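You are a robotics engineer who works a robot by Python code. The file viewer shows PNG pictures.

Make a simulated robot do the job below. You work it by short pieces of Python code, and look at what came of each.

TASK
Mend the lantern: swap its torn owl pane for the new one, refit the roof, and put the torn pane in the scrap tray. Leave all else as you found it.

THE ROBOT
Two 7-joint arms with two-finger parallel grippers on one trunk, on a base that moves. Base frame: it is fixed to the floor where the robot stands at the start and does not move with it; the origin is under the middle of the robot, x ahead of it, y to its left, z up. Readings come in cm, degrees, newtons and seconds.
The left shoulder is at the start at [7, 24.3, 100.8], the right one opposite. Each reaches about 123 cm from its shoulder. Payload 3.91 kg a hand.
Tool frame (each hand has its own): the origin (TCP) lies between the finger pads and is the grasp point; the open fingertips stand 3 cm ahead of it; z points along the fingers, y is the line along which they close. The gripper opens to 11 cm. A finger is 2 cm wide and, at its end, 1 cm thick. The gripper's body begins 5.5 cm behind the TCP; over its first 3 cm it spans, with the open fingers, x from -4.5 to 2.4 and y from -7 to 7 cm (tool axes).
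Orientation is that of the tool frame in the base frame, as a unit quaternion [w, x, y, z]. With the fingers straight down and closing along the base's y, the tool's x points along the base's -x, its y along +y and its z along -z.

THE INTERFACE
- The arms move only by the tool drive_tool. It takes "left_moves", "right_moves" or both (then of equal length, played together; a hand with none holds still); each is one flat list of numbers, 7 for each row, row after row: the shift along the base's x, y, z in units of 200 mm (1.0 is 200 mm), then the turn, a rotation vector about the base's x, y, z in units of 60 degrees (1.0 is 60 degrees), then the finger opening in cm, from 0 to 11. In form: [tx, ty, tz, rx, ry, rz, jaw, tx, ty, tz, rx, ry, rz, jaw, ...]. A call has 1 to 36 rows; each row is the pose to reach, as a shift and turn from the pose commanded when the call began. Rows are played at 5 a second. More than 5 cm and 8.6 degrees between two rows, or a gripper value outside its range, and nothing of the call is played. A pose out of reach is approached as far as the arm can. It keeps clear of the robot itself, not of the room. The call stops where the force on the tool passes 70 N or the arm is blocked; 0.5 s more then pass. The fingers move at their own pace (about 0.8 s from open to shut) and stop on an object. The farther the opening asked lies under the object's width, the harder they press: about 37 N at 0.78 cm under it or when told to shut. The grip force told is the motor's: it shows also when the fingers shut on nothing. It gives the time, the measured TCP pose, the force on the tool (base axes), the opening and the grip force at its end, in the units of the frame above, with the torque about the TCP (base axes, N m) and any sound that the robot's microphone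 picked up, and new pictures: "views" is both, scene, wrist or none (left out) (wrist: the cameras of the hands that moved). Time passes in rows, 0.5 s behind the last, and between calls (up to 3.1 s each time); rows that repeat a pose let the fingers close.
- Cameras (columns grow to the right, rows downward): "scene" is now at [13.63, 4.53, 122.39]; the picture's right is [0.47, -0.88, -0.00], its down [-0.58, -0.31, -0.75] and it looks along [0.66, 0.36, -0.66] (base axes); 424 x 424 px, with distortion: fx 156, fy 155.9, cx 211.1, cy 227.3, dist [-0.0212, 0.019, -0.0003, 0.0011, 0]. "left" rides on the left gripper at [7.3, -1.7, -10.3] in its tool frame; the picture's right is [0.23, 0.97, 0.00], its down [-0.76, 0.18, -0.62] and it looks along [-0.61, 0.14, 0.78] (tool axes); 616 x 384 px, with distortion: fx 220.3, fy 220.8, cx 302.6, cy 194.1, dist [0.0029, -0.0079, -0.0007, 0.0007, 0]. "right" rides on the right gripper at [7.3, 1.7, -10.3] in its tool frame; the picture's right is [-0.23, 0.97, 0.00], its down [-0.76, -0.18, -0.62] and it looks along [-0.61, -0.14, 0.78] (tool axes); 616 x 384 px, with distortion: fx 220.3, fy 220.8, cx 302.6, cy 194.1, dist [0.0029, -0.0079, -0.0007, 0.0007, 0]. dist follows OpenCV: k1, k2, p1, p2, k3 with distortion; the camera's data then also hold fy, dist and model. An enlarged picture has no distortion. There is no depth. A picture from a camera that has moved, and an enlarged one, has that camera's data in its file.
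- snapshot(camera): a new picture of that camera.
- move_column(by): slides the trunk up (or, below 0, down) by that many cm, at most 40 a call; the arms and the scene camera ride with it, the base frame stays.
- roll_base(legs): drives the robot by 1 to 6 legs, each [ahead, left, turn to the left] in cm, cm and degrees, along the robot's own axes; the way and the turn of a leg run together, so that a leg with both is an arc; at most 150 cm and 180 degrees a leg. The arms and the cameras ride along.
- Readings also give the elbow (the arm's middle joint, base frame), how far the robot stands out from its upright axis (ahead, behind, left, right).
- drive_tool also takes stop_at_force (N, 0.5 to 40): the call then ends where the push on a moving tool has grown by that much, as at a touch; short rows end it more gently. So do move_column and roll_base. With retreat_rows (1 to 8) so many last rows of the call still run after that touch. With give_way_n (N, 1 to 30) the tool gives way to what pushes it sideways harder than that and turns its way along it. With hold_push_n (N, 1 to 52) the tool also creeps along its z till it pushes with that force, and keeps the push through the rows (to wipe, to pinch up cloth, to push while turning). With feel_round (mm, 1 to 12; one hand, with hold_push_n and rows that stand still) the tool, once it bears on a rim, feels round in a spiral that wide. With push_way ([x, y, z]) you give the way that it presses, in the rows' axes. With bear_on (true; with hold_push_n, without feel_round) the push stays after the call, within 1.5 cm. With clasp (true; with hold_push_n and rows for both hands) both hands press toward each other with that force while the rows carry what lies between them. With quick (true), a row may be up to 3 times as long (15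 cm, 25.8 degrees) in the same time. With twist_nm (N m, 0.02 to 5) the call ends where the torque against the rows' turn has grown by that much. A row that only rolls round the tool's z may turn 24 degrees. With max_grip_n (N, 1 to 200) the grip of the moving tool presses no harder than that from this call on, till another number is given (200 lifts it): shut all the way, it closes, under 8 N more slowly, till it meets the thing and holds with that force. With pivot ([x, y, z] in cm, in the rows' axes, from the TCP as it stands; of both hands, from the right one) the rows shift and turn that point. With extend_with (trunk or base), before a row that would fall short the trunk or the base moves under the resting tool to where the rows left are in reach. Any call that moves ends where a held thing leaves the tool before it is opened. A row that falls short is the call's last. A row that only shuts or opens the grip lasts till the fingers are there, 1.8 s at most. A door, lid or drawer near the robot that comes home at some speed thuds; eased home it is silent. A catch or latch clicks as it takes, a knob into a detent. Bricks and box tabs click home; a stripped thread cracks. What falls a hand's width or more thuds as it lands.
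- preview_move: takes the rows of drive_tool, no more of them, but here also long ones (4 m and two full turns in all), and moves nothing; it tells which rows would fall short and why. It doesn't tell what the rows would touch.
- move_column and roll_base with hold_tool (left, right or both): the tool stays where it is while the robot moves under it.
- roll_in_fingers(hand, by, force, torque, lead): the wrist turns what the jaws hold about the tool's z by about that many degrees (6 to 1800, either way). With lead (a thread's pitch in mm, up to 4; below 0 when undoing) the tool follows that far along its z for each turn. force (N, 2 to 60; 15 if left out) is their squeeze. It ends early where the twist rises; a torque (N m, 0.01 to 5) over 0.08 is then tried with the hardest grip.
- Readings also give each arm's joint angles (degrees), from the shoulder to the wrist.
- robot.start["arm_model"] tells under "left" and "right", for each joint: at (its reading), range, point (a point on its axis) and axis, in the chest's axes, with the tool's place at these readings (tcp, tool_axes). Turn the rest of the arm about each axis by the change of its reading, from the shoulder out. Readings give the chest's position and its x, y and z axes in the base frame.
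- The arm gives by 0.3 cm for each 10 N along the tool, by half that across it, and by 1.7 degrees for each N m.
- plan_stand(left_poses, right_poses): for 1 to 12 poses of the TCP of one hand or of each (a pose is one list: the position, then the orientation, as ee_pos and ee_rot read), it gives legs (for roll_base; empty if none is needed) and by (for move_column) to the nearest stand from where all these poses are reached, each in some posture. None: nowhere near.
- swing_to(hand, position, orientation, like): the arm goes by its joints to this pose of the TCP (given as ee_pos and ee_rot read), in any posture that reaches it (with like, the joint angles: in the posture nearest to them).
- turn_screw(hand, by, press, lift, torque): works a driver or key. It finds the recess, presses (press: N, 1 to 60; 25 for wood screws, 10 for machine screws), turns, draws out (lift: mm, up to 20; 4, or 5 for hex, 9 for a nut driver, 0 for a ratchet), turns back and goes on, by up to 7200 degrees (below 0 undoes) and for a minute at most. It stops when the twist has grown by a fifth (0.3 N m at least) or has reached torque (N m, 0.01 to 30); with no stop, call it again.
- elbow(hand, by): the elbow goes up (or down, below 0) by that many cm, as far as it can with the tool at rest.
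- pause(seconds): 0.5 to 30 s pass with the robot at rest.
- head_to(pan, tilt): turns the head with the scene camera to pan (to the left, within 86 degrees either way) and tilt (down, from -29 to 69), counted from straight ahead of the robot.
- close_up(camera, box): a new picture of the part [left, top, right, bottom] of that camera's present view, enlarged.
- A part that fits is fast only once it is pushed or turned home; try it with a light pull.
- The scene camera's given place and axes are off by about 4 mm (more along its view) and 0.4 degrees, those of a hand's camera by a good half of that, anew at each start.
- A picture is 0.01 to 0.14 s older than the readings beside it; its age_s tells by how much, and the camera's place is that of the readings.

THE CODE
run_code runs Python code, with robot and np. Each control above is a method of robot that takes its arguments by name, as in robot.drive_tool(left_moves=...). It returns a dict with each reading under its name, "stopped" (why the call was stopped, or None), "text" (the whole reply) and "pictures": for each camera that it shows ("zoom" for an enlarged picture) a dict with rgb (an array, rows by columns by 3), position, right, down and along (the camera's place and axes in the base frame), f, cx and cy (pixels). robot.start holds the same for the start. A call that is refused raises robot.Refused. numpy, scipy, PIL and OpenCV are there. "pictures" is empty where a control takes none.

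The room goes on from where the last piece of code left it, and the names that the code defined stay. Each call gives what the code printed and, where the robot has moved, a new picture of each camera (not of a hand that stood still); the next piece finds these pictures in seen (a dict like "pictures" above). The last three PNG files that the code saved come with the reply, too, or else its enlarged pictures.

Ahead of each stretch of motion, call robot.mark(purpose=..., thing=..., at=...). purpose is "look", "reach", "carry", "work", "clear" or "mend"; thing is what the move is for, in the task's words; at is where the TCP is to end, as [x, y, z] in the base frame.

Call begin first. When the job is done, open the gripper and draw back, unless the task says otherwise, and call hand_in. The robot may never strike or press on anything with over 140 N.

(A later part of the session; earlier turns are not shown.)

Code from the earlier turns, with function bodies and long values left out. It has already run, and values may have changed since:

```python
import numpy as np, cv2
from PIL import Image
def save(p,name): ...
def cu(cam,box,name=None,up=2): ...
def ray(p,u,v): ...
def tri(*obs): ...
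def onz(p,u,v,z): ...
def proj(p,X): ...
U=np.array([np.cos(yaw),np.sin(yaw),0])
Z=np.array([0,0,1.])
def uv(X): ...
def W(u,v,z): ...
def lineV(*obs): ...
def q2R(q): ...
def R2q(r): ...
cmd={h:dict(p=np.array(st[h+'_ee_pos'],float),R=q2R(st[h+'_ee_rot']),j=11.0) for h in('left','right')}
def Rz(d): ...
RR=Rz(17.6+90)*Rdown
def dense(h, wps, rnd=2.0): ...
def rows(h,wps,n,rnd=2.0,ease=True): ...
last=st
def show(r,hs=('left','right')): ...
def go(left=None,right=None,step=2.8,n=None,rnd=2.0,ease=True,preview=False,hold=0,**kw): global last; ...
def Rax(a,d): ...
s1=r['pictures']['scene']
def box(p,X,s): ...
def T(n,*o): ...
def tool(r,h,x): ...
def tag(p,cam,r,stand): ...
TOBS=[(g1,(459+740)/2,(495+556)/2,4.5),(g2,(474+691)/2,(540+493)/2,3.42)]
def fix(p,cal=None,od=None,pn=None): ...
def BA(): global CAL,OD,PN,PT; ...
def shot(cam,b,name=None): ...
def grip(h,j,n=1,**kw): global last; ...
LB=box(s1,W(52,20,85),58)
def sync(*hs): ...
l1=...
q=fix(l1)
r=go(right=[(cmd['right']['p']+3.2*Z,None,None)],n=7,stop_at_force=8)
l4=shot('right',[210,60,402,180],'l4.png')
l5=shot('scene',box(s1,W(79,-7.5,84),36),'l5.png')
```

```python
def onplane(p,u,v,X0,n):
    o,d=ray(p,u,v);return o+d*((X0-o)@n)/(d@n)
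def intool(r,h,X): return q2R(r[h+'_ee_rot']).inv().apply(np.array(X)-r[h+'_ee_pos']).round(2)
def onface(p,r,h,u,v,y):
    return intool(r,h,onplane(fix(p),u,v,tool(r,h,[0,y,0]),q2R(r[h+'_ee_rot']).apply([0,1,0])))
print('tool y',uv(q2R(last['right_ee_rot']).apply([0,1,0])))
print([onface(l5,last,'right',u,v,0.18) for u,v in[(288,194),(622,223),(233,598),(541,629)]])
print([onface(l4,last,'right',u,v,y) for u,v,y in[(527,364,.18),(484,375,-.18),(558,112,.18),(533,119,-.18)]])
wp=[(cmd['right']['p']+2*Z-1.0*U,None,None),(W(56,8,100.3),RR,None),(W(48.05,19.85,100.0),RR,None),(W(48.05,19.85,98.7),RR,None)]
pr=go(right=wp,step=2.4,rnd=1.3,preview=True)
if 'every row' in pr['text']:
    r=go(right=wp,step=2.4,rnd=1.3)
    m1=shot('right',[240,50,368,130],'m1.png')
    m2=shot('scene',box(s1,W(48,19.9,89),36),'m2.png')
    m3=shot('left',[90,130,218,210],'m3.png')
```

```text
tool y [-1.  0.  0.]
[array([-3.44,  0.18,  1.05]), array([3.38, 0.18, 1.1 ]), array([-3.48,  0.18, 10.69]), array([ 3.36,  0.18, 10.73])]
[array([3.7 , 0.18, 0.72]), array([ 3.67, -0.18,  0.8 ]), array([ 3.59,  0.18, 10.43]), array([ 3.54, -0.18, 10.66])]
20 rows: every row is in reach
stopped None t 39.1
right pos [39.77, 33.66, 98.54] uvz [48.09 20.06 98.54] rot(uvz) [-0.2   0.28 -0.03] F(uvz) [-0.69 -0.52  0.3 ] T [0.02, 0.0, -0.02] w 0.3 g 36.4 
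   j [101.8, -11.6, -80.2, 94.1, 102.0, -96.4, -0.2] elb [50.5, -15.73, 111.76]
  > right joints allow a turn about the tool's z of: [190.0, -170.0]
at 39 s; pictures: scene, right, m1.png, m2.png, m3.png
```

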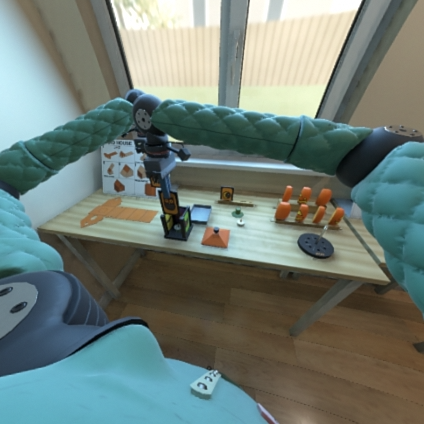

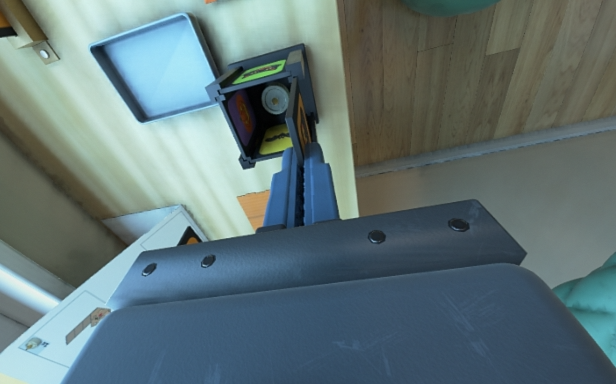

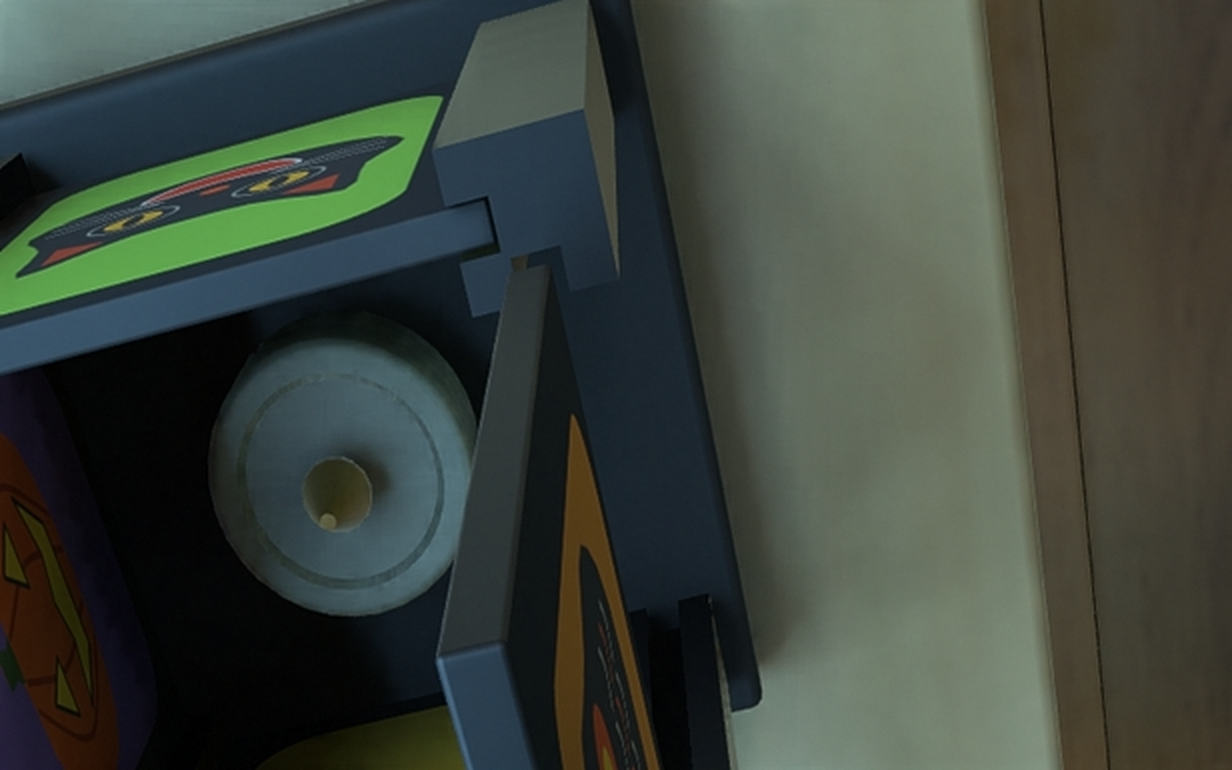

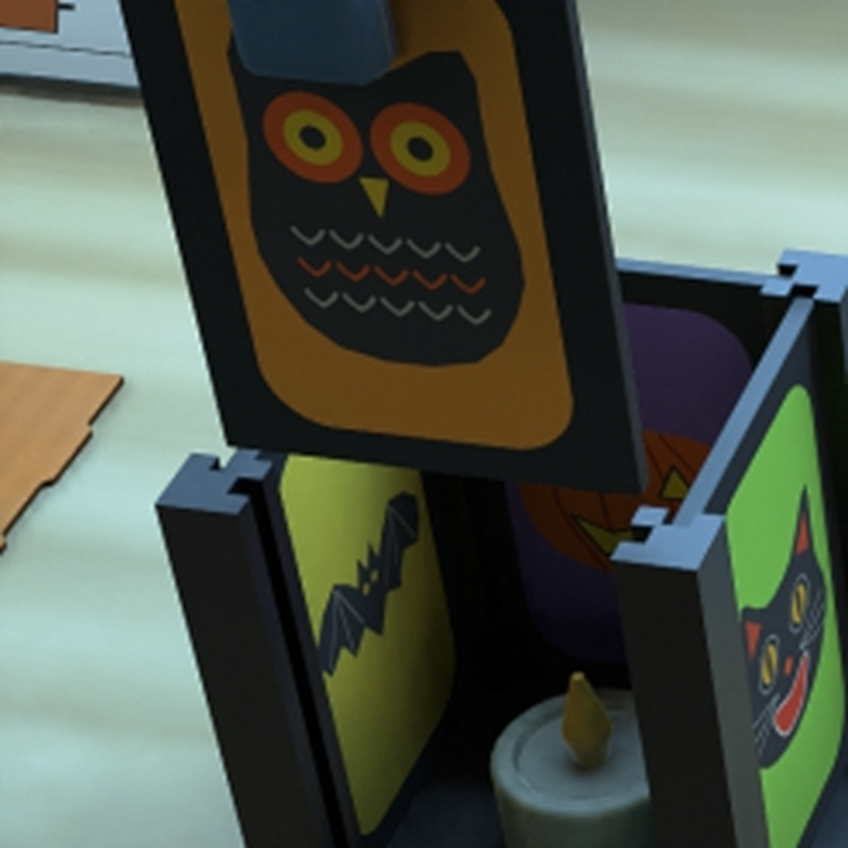

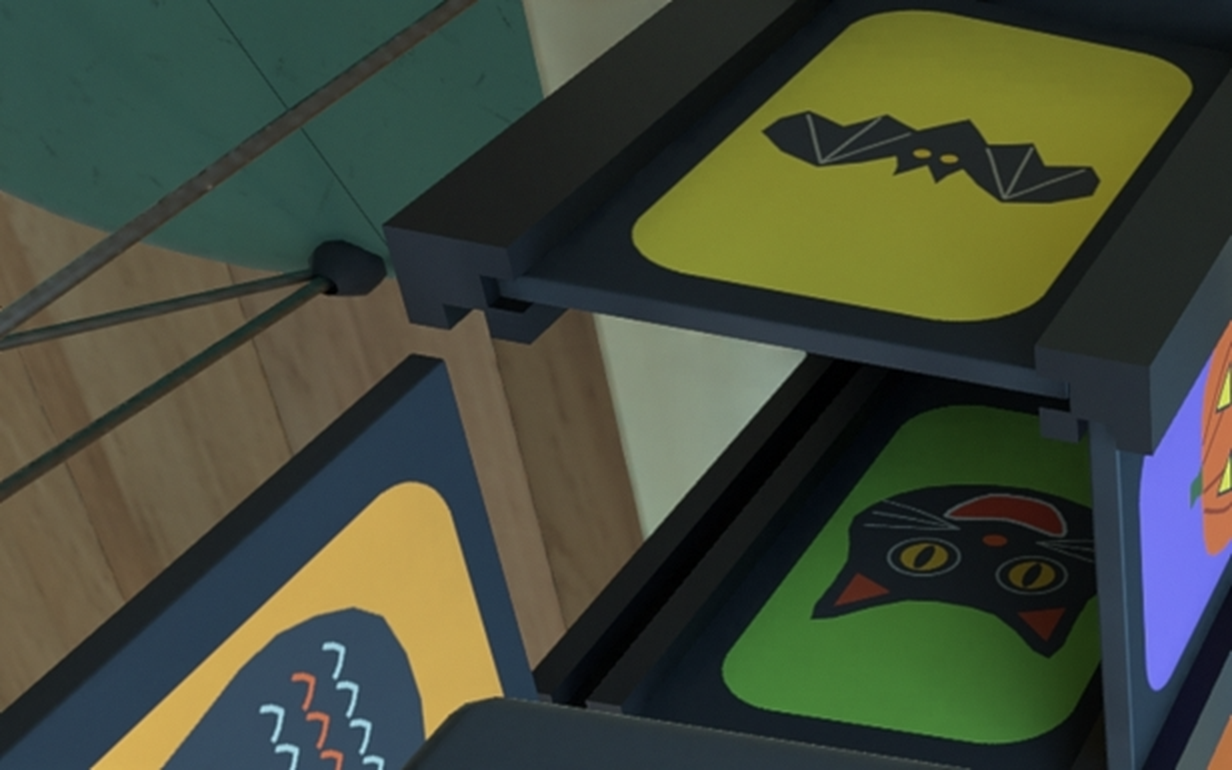

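```python
zt=87.11
K=dict(NL=W(47.37,24.36,zt),NL2=W(47.37,22.96,zt),gLom=W(47.83,22.96,zt),gLoe=W(47.83,23.35,zt),gLie=W(48.28,23.35,zt),NL3=W(48.77,24.36,zt),
       NR=W(47.37,15.42,zt),NR2=W(47.37,16.81,zt),gRom=W(47.83,16.81,zt),gRoe=W(47.83,16.42,zt),gRie=W(48.28,16.42,zt),NR3=W(48.77,15.42,zt))
def anchor(p,obs):
    q=fix(p);d=np.array([np.array(px)-proj(q,K[n])[0] for n,px in obs.items()]);m=d.mean(0)
    print(p['cam'],'shift',m.round(1),'res',(d-m).round(1).tolist())
    q['cx']+=m[0]/q['up'];q['cy']+=m[1]/q['up'];return q
A1=anchor(m1,dict(NR=(584,109),NR2=(620,278),gRom=(570,292),gRoe=(560,246),gRie=(511,259),NR3=(433,151)))
A2=anchor(m2,dict(NL=(156,505),NL2=(241,513),NR2=(613,558),NR=(698,571)))
A3=anchor(m3,dict(NL=(383,224),NL2=(411,322),gLom=(450,329),gLoe=(444,303),NL3=(506,247)))
T('BL outer',(A2,229,443),(A3,413,353));T('BR outer',(A2,641,493),(A1,549,265))
print('by kinematics',uv(tool(last,'right',[-3.46,.18,10.7])),uv(tool(last,'right',[3.37,.18,10.7])))
print(uv(onz(A1,512,274,87.85)),uv(onz(A3,444,359,87.85)))
def crop(p,b,name,k=4,gam=0.6):
    im=Image.fromarray((255*(p['rgb']/255.)**gam).astype(np.uint8));im=im.resize((im.width*2,im.height*2),Image.LANCZOS).crop(b);im.resize((im.width*k,im.height*k),Image.BICUBIC).save(name)
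crop(m2,(140,420,300,530),'c1.png',6);crop(m2,(590,470,750,580),'c2.png',6)
m4=shot('scene',box(s1,W(48,19.9,89),72),'m4.png')
```

```text
right shift [-12.6 -17.7] res [[0.6, -1.8], [1.7, 0.2], [-0.4, 1.5], [-0.3, 0.6], [-2.2, 1.0], [0.6, -1.5]]
scene shift [ 2.8 -0.5] res [[-1.6, 0.7], [0.4, -1.3], [0.9, -1.0], [0.4, 1.7]]
left shift [-3.9 -4.8] res [[0.3, -0.1], [0.3, -0.0], [-0.4, -0.1], [0.9, 0.4], [-1.0, -0.1]]
BL outer [47.98 23.22 88.04] [0.01, 0.01]
BR outer [47.92 16.39 88.05] [0.01, 0.01]
by kinematics [47.86 23.48 87.83] [47.85 16.65 87.85]
[48.27 16.41 87.85] [48.19 23.06 87.85]
at 39 s; pictures: c1.png, c2.png, m4.png
```

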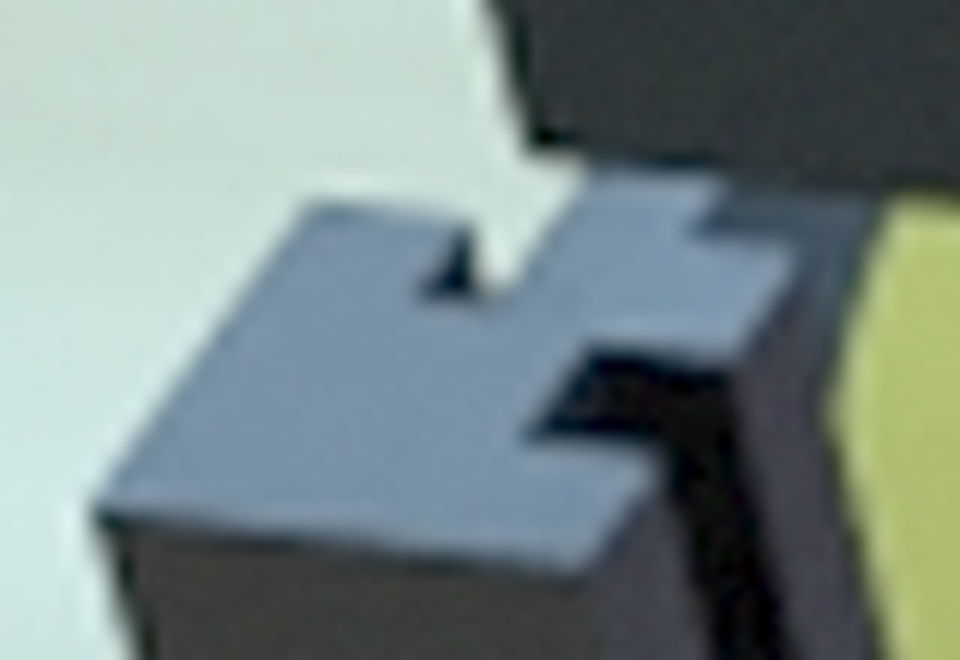

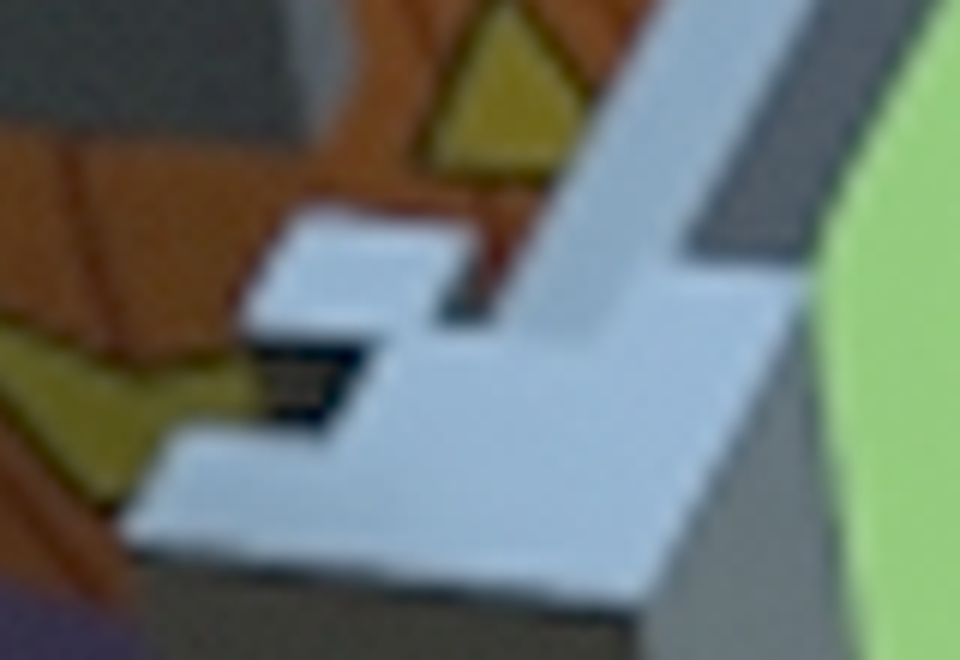

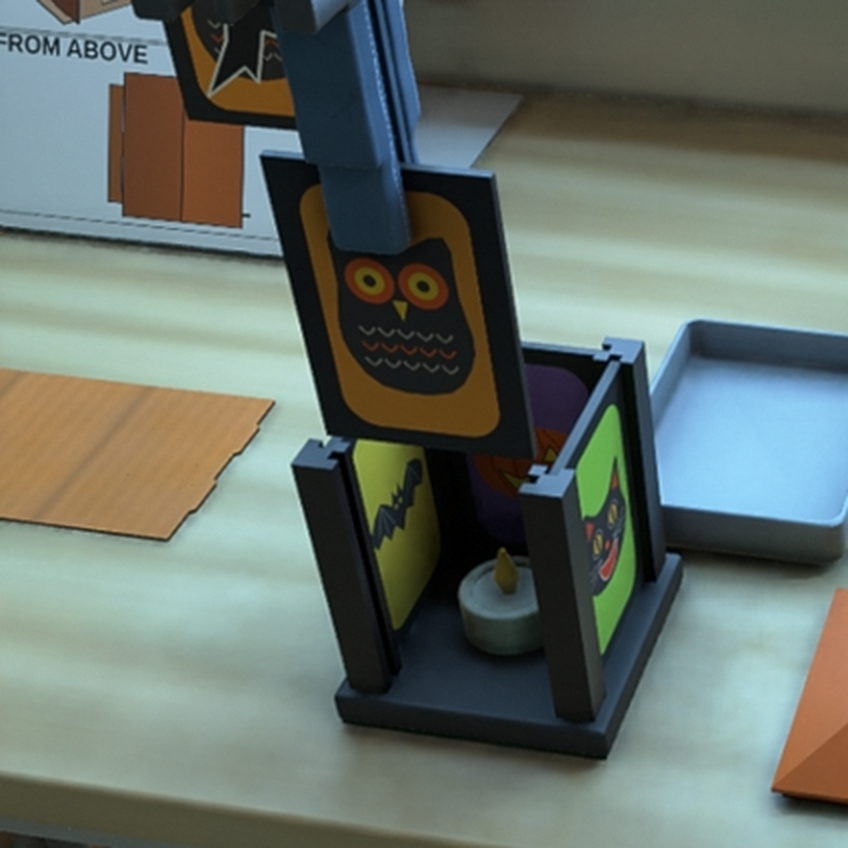

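```python
sync('right')
r=go(right=[(cmd['right']['p']+W(-0.07,0.08,-0.65),Rz(0.35)*cmd['right']['R'],None)],n=3,stop_at_force=3)
m1=shot('right',[240,50,368,130],'m1.png')
m2=shot('scene',box(s1,W(48,19.9,89),36),'m2.png')
m3=shot('left',[90,130,218,210],'m3.png')
```

```text
stopped None t 40.1
right pos [39.83, 33.65, 98.0] uvz [48.14 20.03 98.  ] rot(uvz) [-0.16  0.02  0.38] F(uvz) [ 0.23 -0.28  0.  ] T [-0.02, 0.03, -0.02] w 0.3 g 36.9 
   j [101.6, -11.8, -80.6, 94.4, 101.2, -96.0, -0.4] elb [50.28, -15.27, 111.87]
  > right joints allow a turn about the tool's z of: [190.0, -170.0]
at 40 s; pictures: scene, right, m1.png, m2.png, m3.png
```

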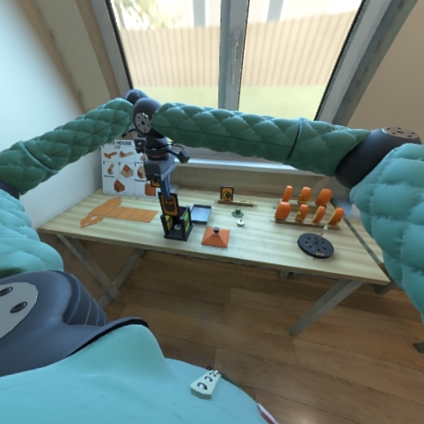

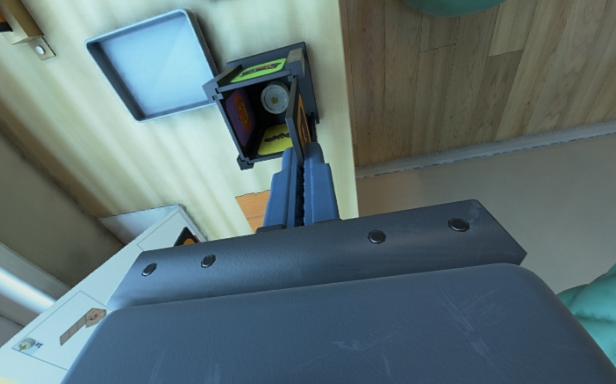

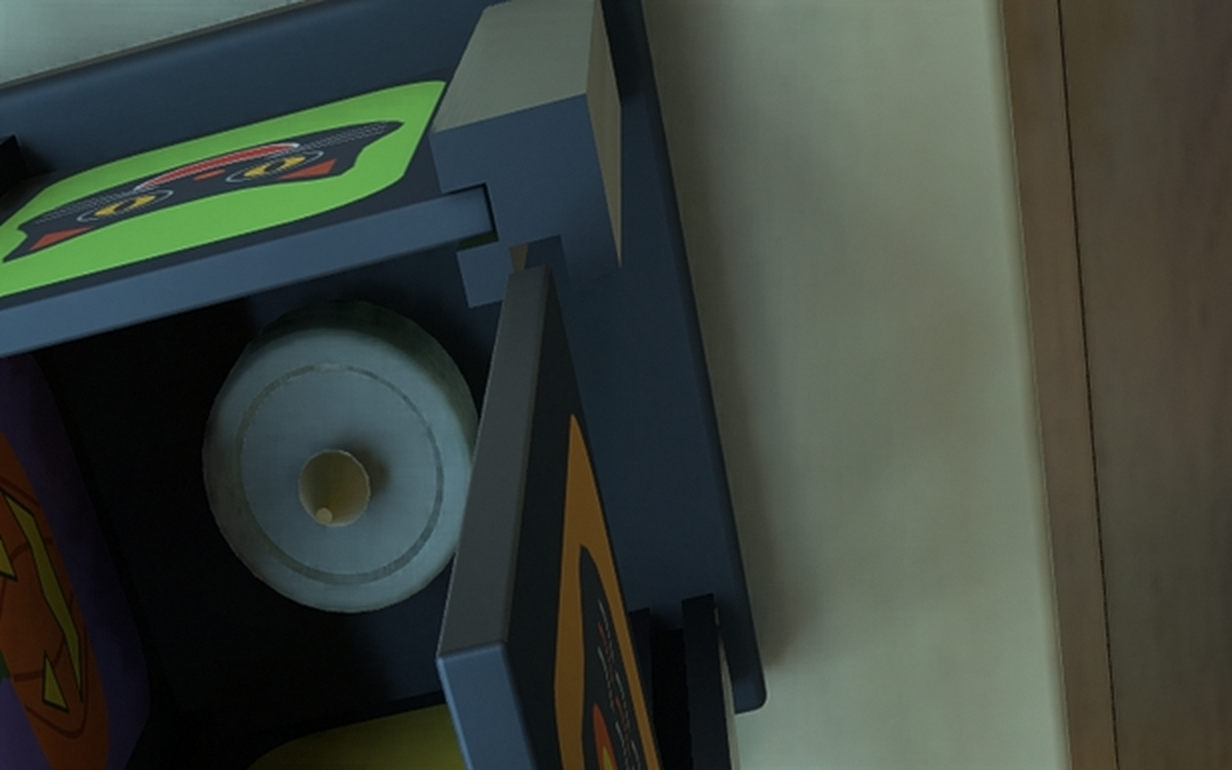

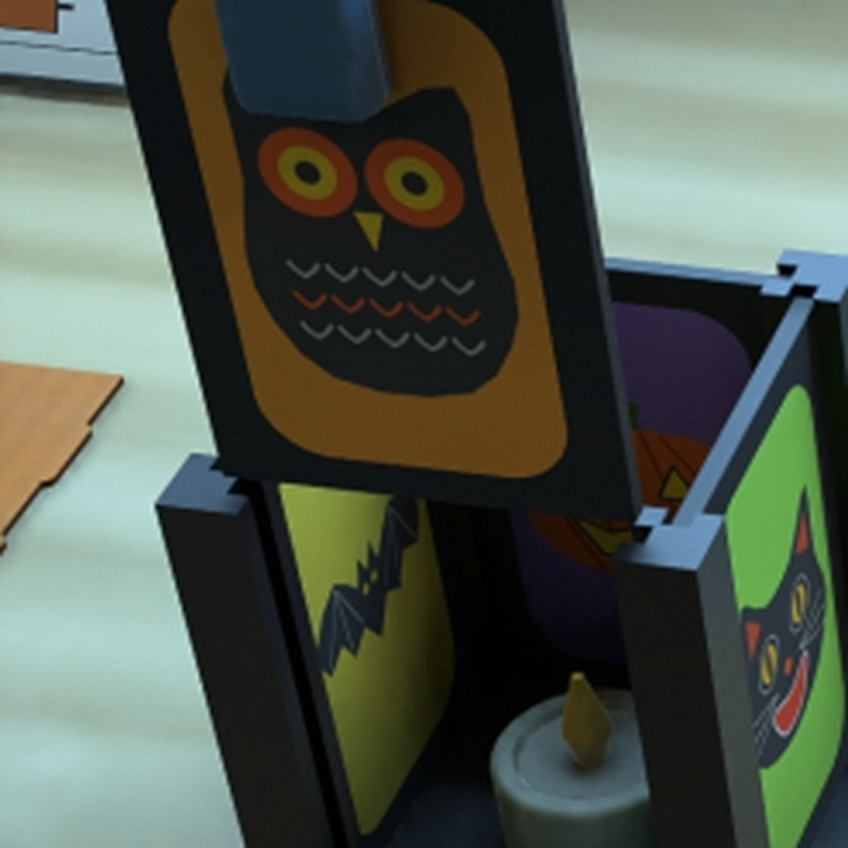

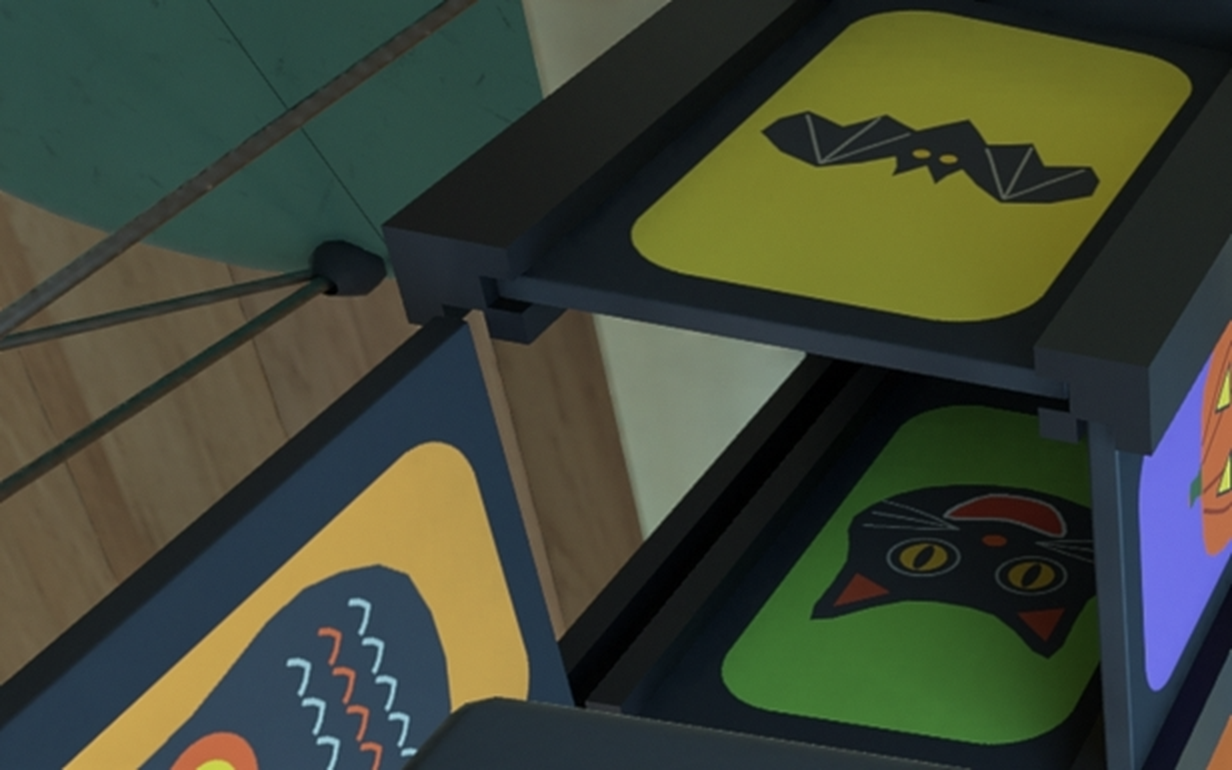

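```python
A1=anchor(m1,dict(NR=(586,93),NR2=(622,268),gRom=(571,282),gRoe=(561,235),gRie=(510,248),NR3=(430,136)))
A2=anchor(m2,dict(NL=(156,505),NL2=(241,513),NR2=(613,558),NR=(698,571)))
A3=anchor(m3,dict(NL=(383,224),NL2=(411,322),gLom=(450,329),gLoe=(444,303),NL3=(506,247)))
T('BL outer',(A2,222,472),(A3,436,316));T('BR outer',(A2,633,523),(A1,549,265))
crop(m2,(140,420,300,530),'c1.png',6);crop(m2,(590,470,750,580),'c2.png',6);crop(m3,(380,260,540,370),'c3.png',6)
```

```text
right shift [-11.1 -18.5] res [[0.3, -2.3], [1.6, -0.4], [0.1, 1.1], [0.1, 0.8], [-2.3, 1.4], [0.3, -0.6]]
scene shift [ 3.2 -0.5] res [[-1.6, 0.7], [0.4, -1.3], [0.9, -1.0], [0.3, 1.7]]
left shift [-2.7 -4.9] res [[0.3, -0.1], [0.3, -0.0], [-0.4, -0.1], [0.8, 0.4], [-1.0, -0.1]]
BL outer [47.95 23.43 87.47] [0.03, 0.03]
BR outer [47.97 16.61 87.4 ] [0.03, 0.03]
at 40 s; pictures: c1.png, c2.png, c3.png
```

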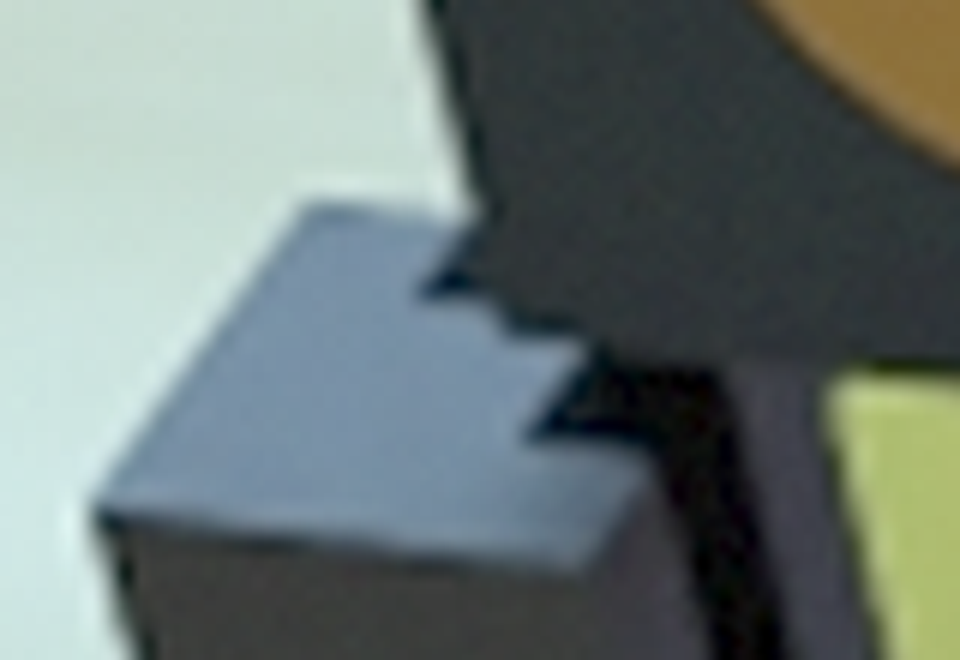

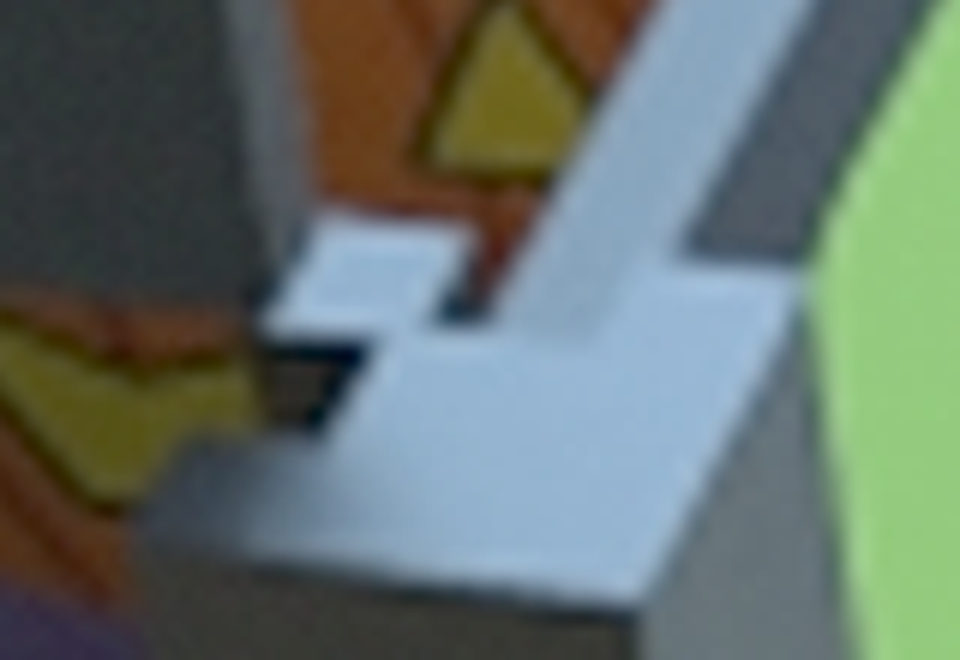

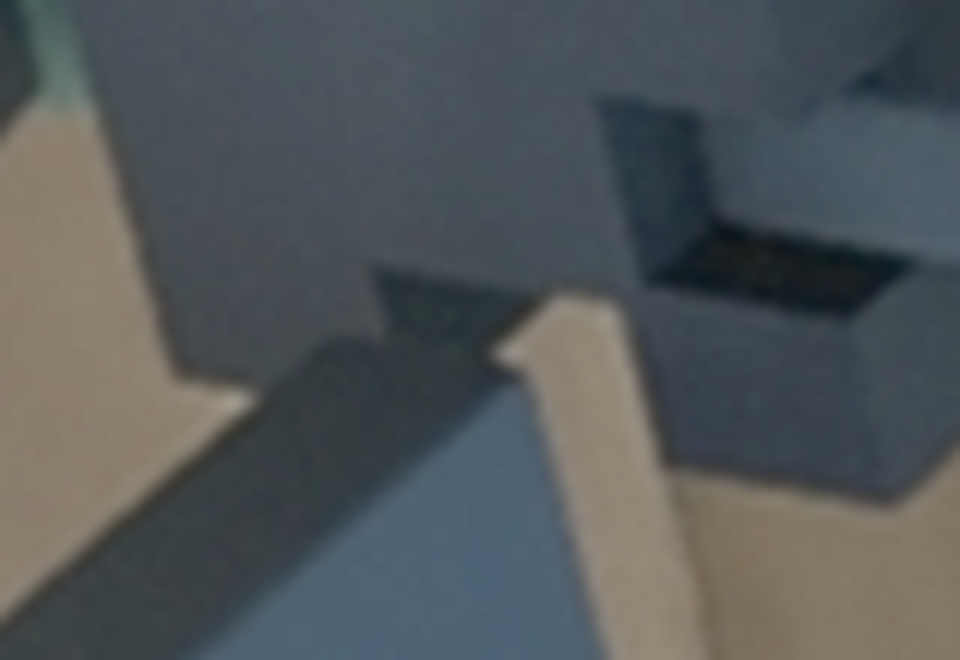

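```python
r=go(right=[(cmd['right']['p']+W(-0.08,-0.13,-0.17),None,None)],n=2,stop_at_force=3)
m1=shot('right',[240,50,368,130],'m1.png')
m2=shot('scene',box(s1,W(48,19.9,89),36),'m2.png')
m3=shot('left',[90,130,218,210],'m3.png')
def cr(p,b,k=4,gam=0.6):
    im=Image.fromarray((255*(p['rgb']/255.)**gam).astype(np.uint8));im=im.resize((im.width*2,im.height*2),Image.LANCZOS).crop(b);return np.array(im.resize((im.width*k,im.height*k),Image.BICUBIC))
def quad():
    Image.fromarray(np.vstack([np.hstack([cr(m2,(140,420,300,530)),cr(m2,(590,470,750,580))]),np.hstack([cr(m3,(380,260,540,370)),cr(m1,(470,200,630,310))])])).save('quad.png')
quad()
```

```text
stopped None t 41.0
right pos [39.6, 33.61, 97.75] uvz [47.91 20.06 97.75] rot(uvz) [-0.16  0.02  0.38] F(uvz) [-0.59 -0.55  0.5 ] T [-0.02, 0.01, 0.0] w 0.3 g 36.6 
   j [101.4, -11.6, -80.6, 94.7, 101.1, -95.9, -0.2] elb [50.68, -15.46, 111.78]
  > right joints allow a turn about the tool's z of: [190.0, -170.0]
at 41 s; pictures: scene, m2.png, m3.png, quad.png
```

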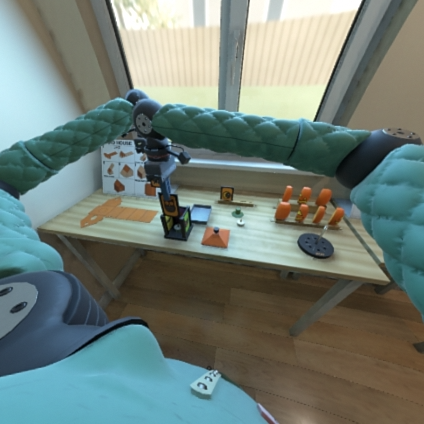

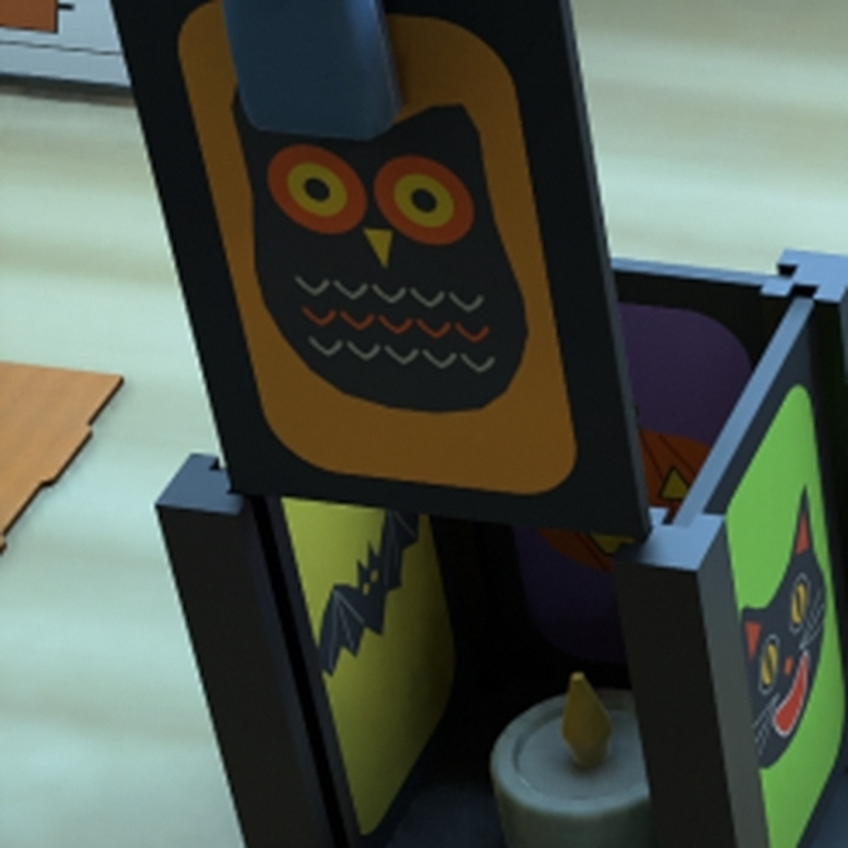

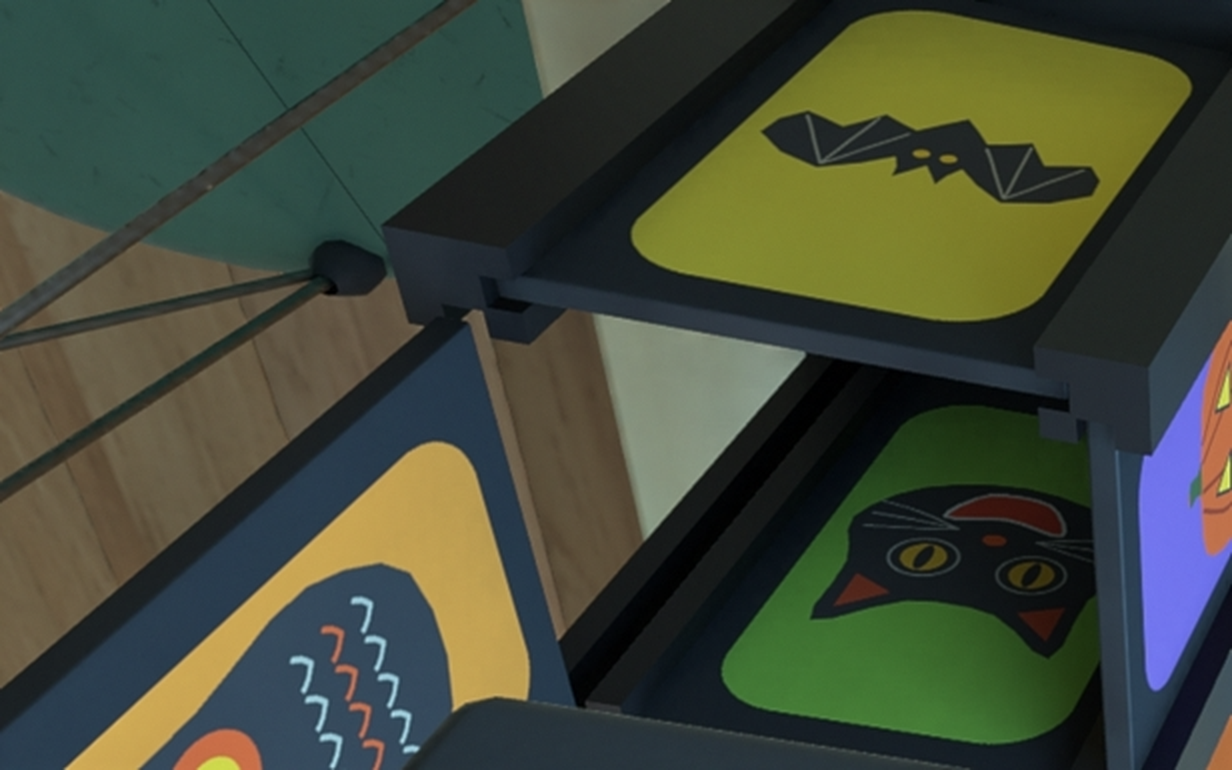

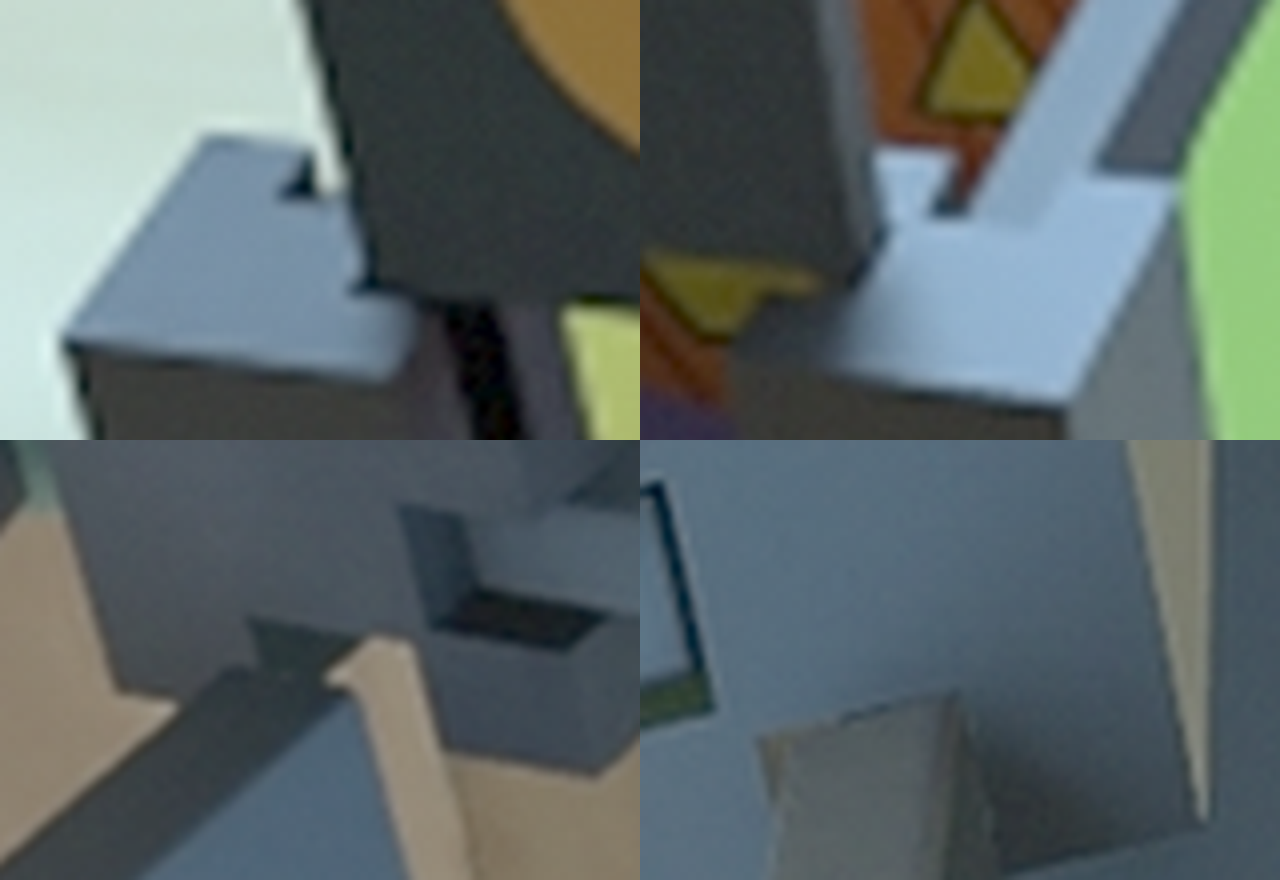

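```python
A1=anchor(m1,dict(NR2=(470+(1208-640)/4,200+(822-440)/4),gRie=(470+(757-640)/4,200+(737-440)/4)))
A2=anchor(m2,dict(NL=(156,505),NL2=(241,513),NR2=(613,558),NR=(698,571)))
A3=anchor(m3,dict(NL=(383,224),NL2=(411,322),gLom=(450,329),gLoe=(444,303),NL3=(506,247)))
T('BL outer',(A2,232,489),(A3,437,316));T('BR outer',(A2,643,539),(A1,549,265))
Image.open('m1.png').save('m1b.png')
```

```text
right shift [-29.8  -6.6] res [[2.1, -0.2], [-2.1, 0.2]]
scene shift [ 2.8 -0.5] res [[-1.6, 0.7], [0.4, -1.3], [0.9, -1.0], [0.4, 1.7]]
left shift [-2.9 -4.5] res [[0.3, -0.1], [0.3, -0.0], [-0.4, -0.1], [0.8, 0.4], [-1.0, -0.1]]
BL outer [47.81 23.25 87.26] [0.01, 0.01]
BR outer [47.84 16.43 87.21] [0.01, 0.01]
at 41 s; pictures: m1b.png
```

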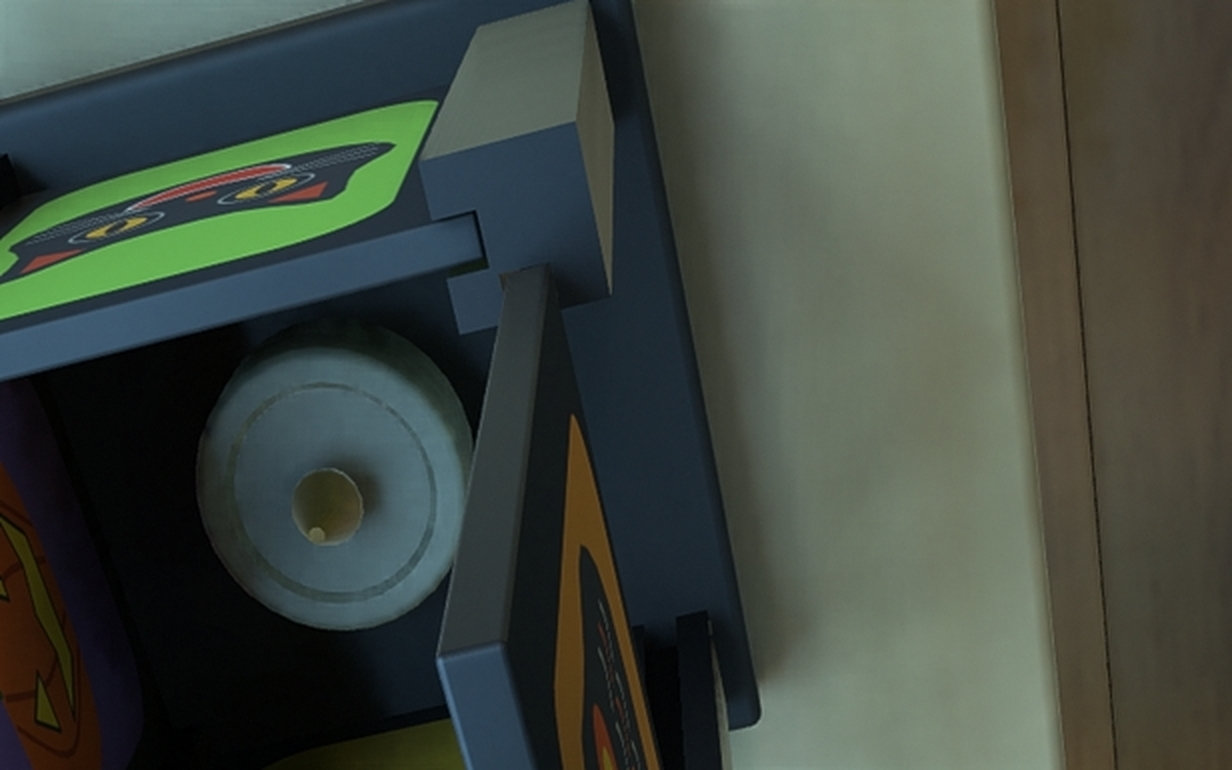

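```python
robot.mark(purpose='work',thing='new owl pane',at=list(cmd['right']['p']-9.9*Z))
p0=cmd['right']['p'].copy()
r=go(right=[(p0+W(0.04,0.03,-0.03),None,None),(p0+W(0.04,0.03,-1.2),None,None)],n=7,rnd=0,stop_at_force=3)
m1=shot('right',[240,50,368,130],'m1.png')
m2=shot('scene',box(s1,W(48,19.9,89),36),'m2.png')
m3=shot('left',[90,130,218,210])
quad()
```

```text
stopped None t 42.6
right pos [39.76, 33.57, 96.67] uvz [48.05 19.98 96.67] rot(uvz) [-0.16  0.02  0.38] F(uvz) [-0.41  0.03  0.3 ] T [0.04, 0.04, 0.01] w 0.3 g 36.8 
   j [100.7, -11.6, -81.3, 95.0, 100.5, -95.4, -0.2] elb [50.48, -15.41, 110.92]
  > right joints allow a turn about the tool's z of: [190.0, -170.0]
at 43 s; pictures: scene, right, m1.png, m2.png, quad.png
```

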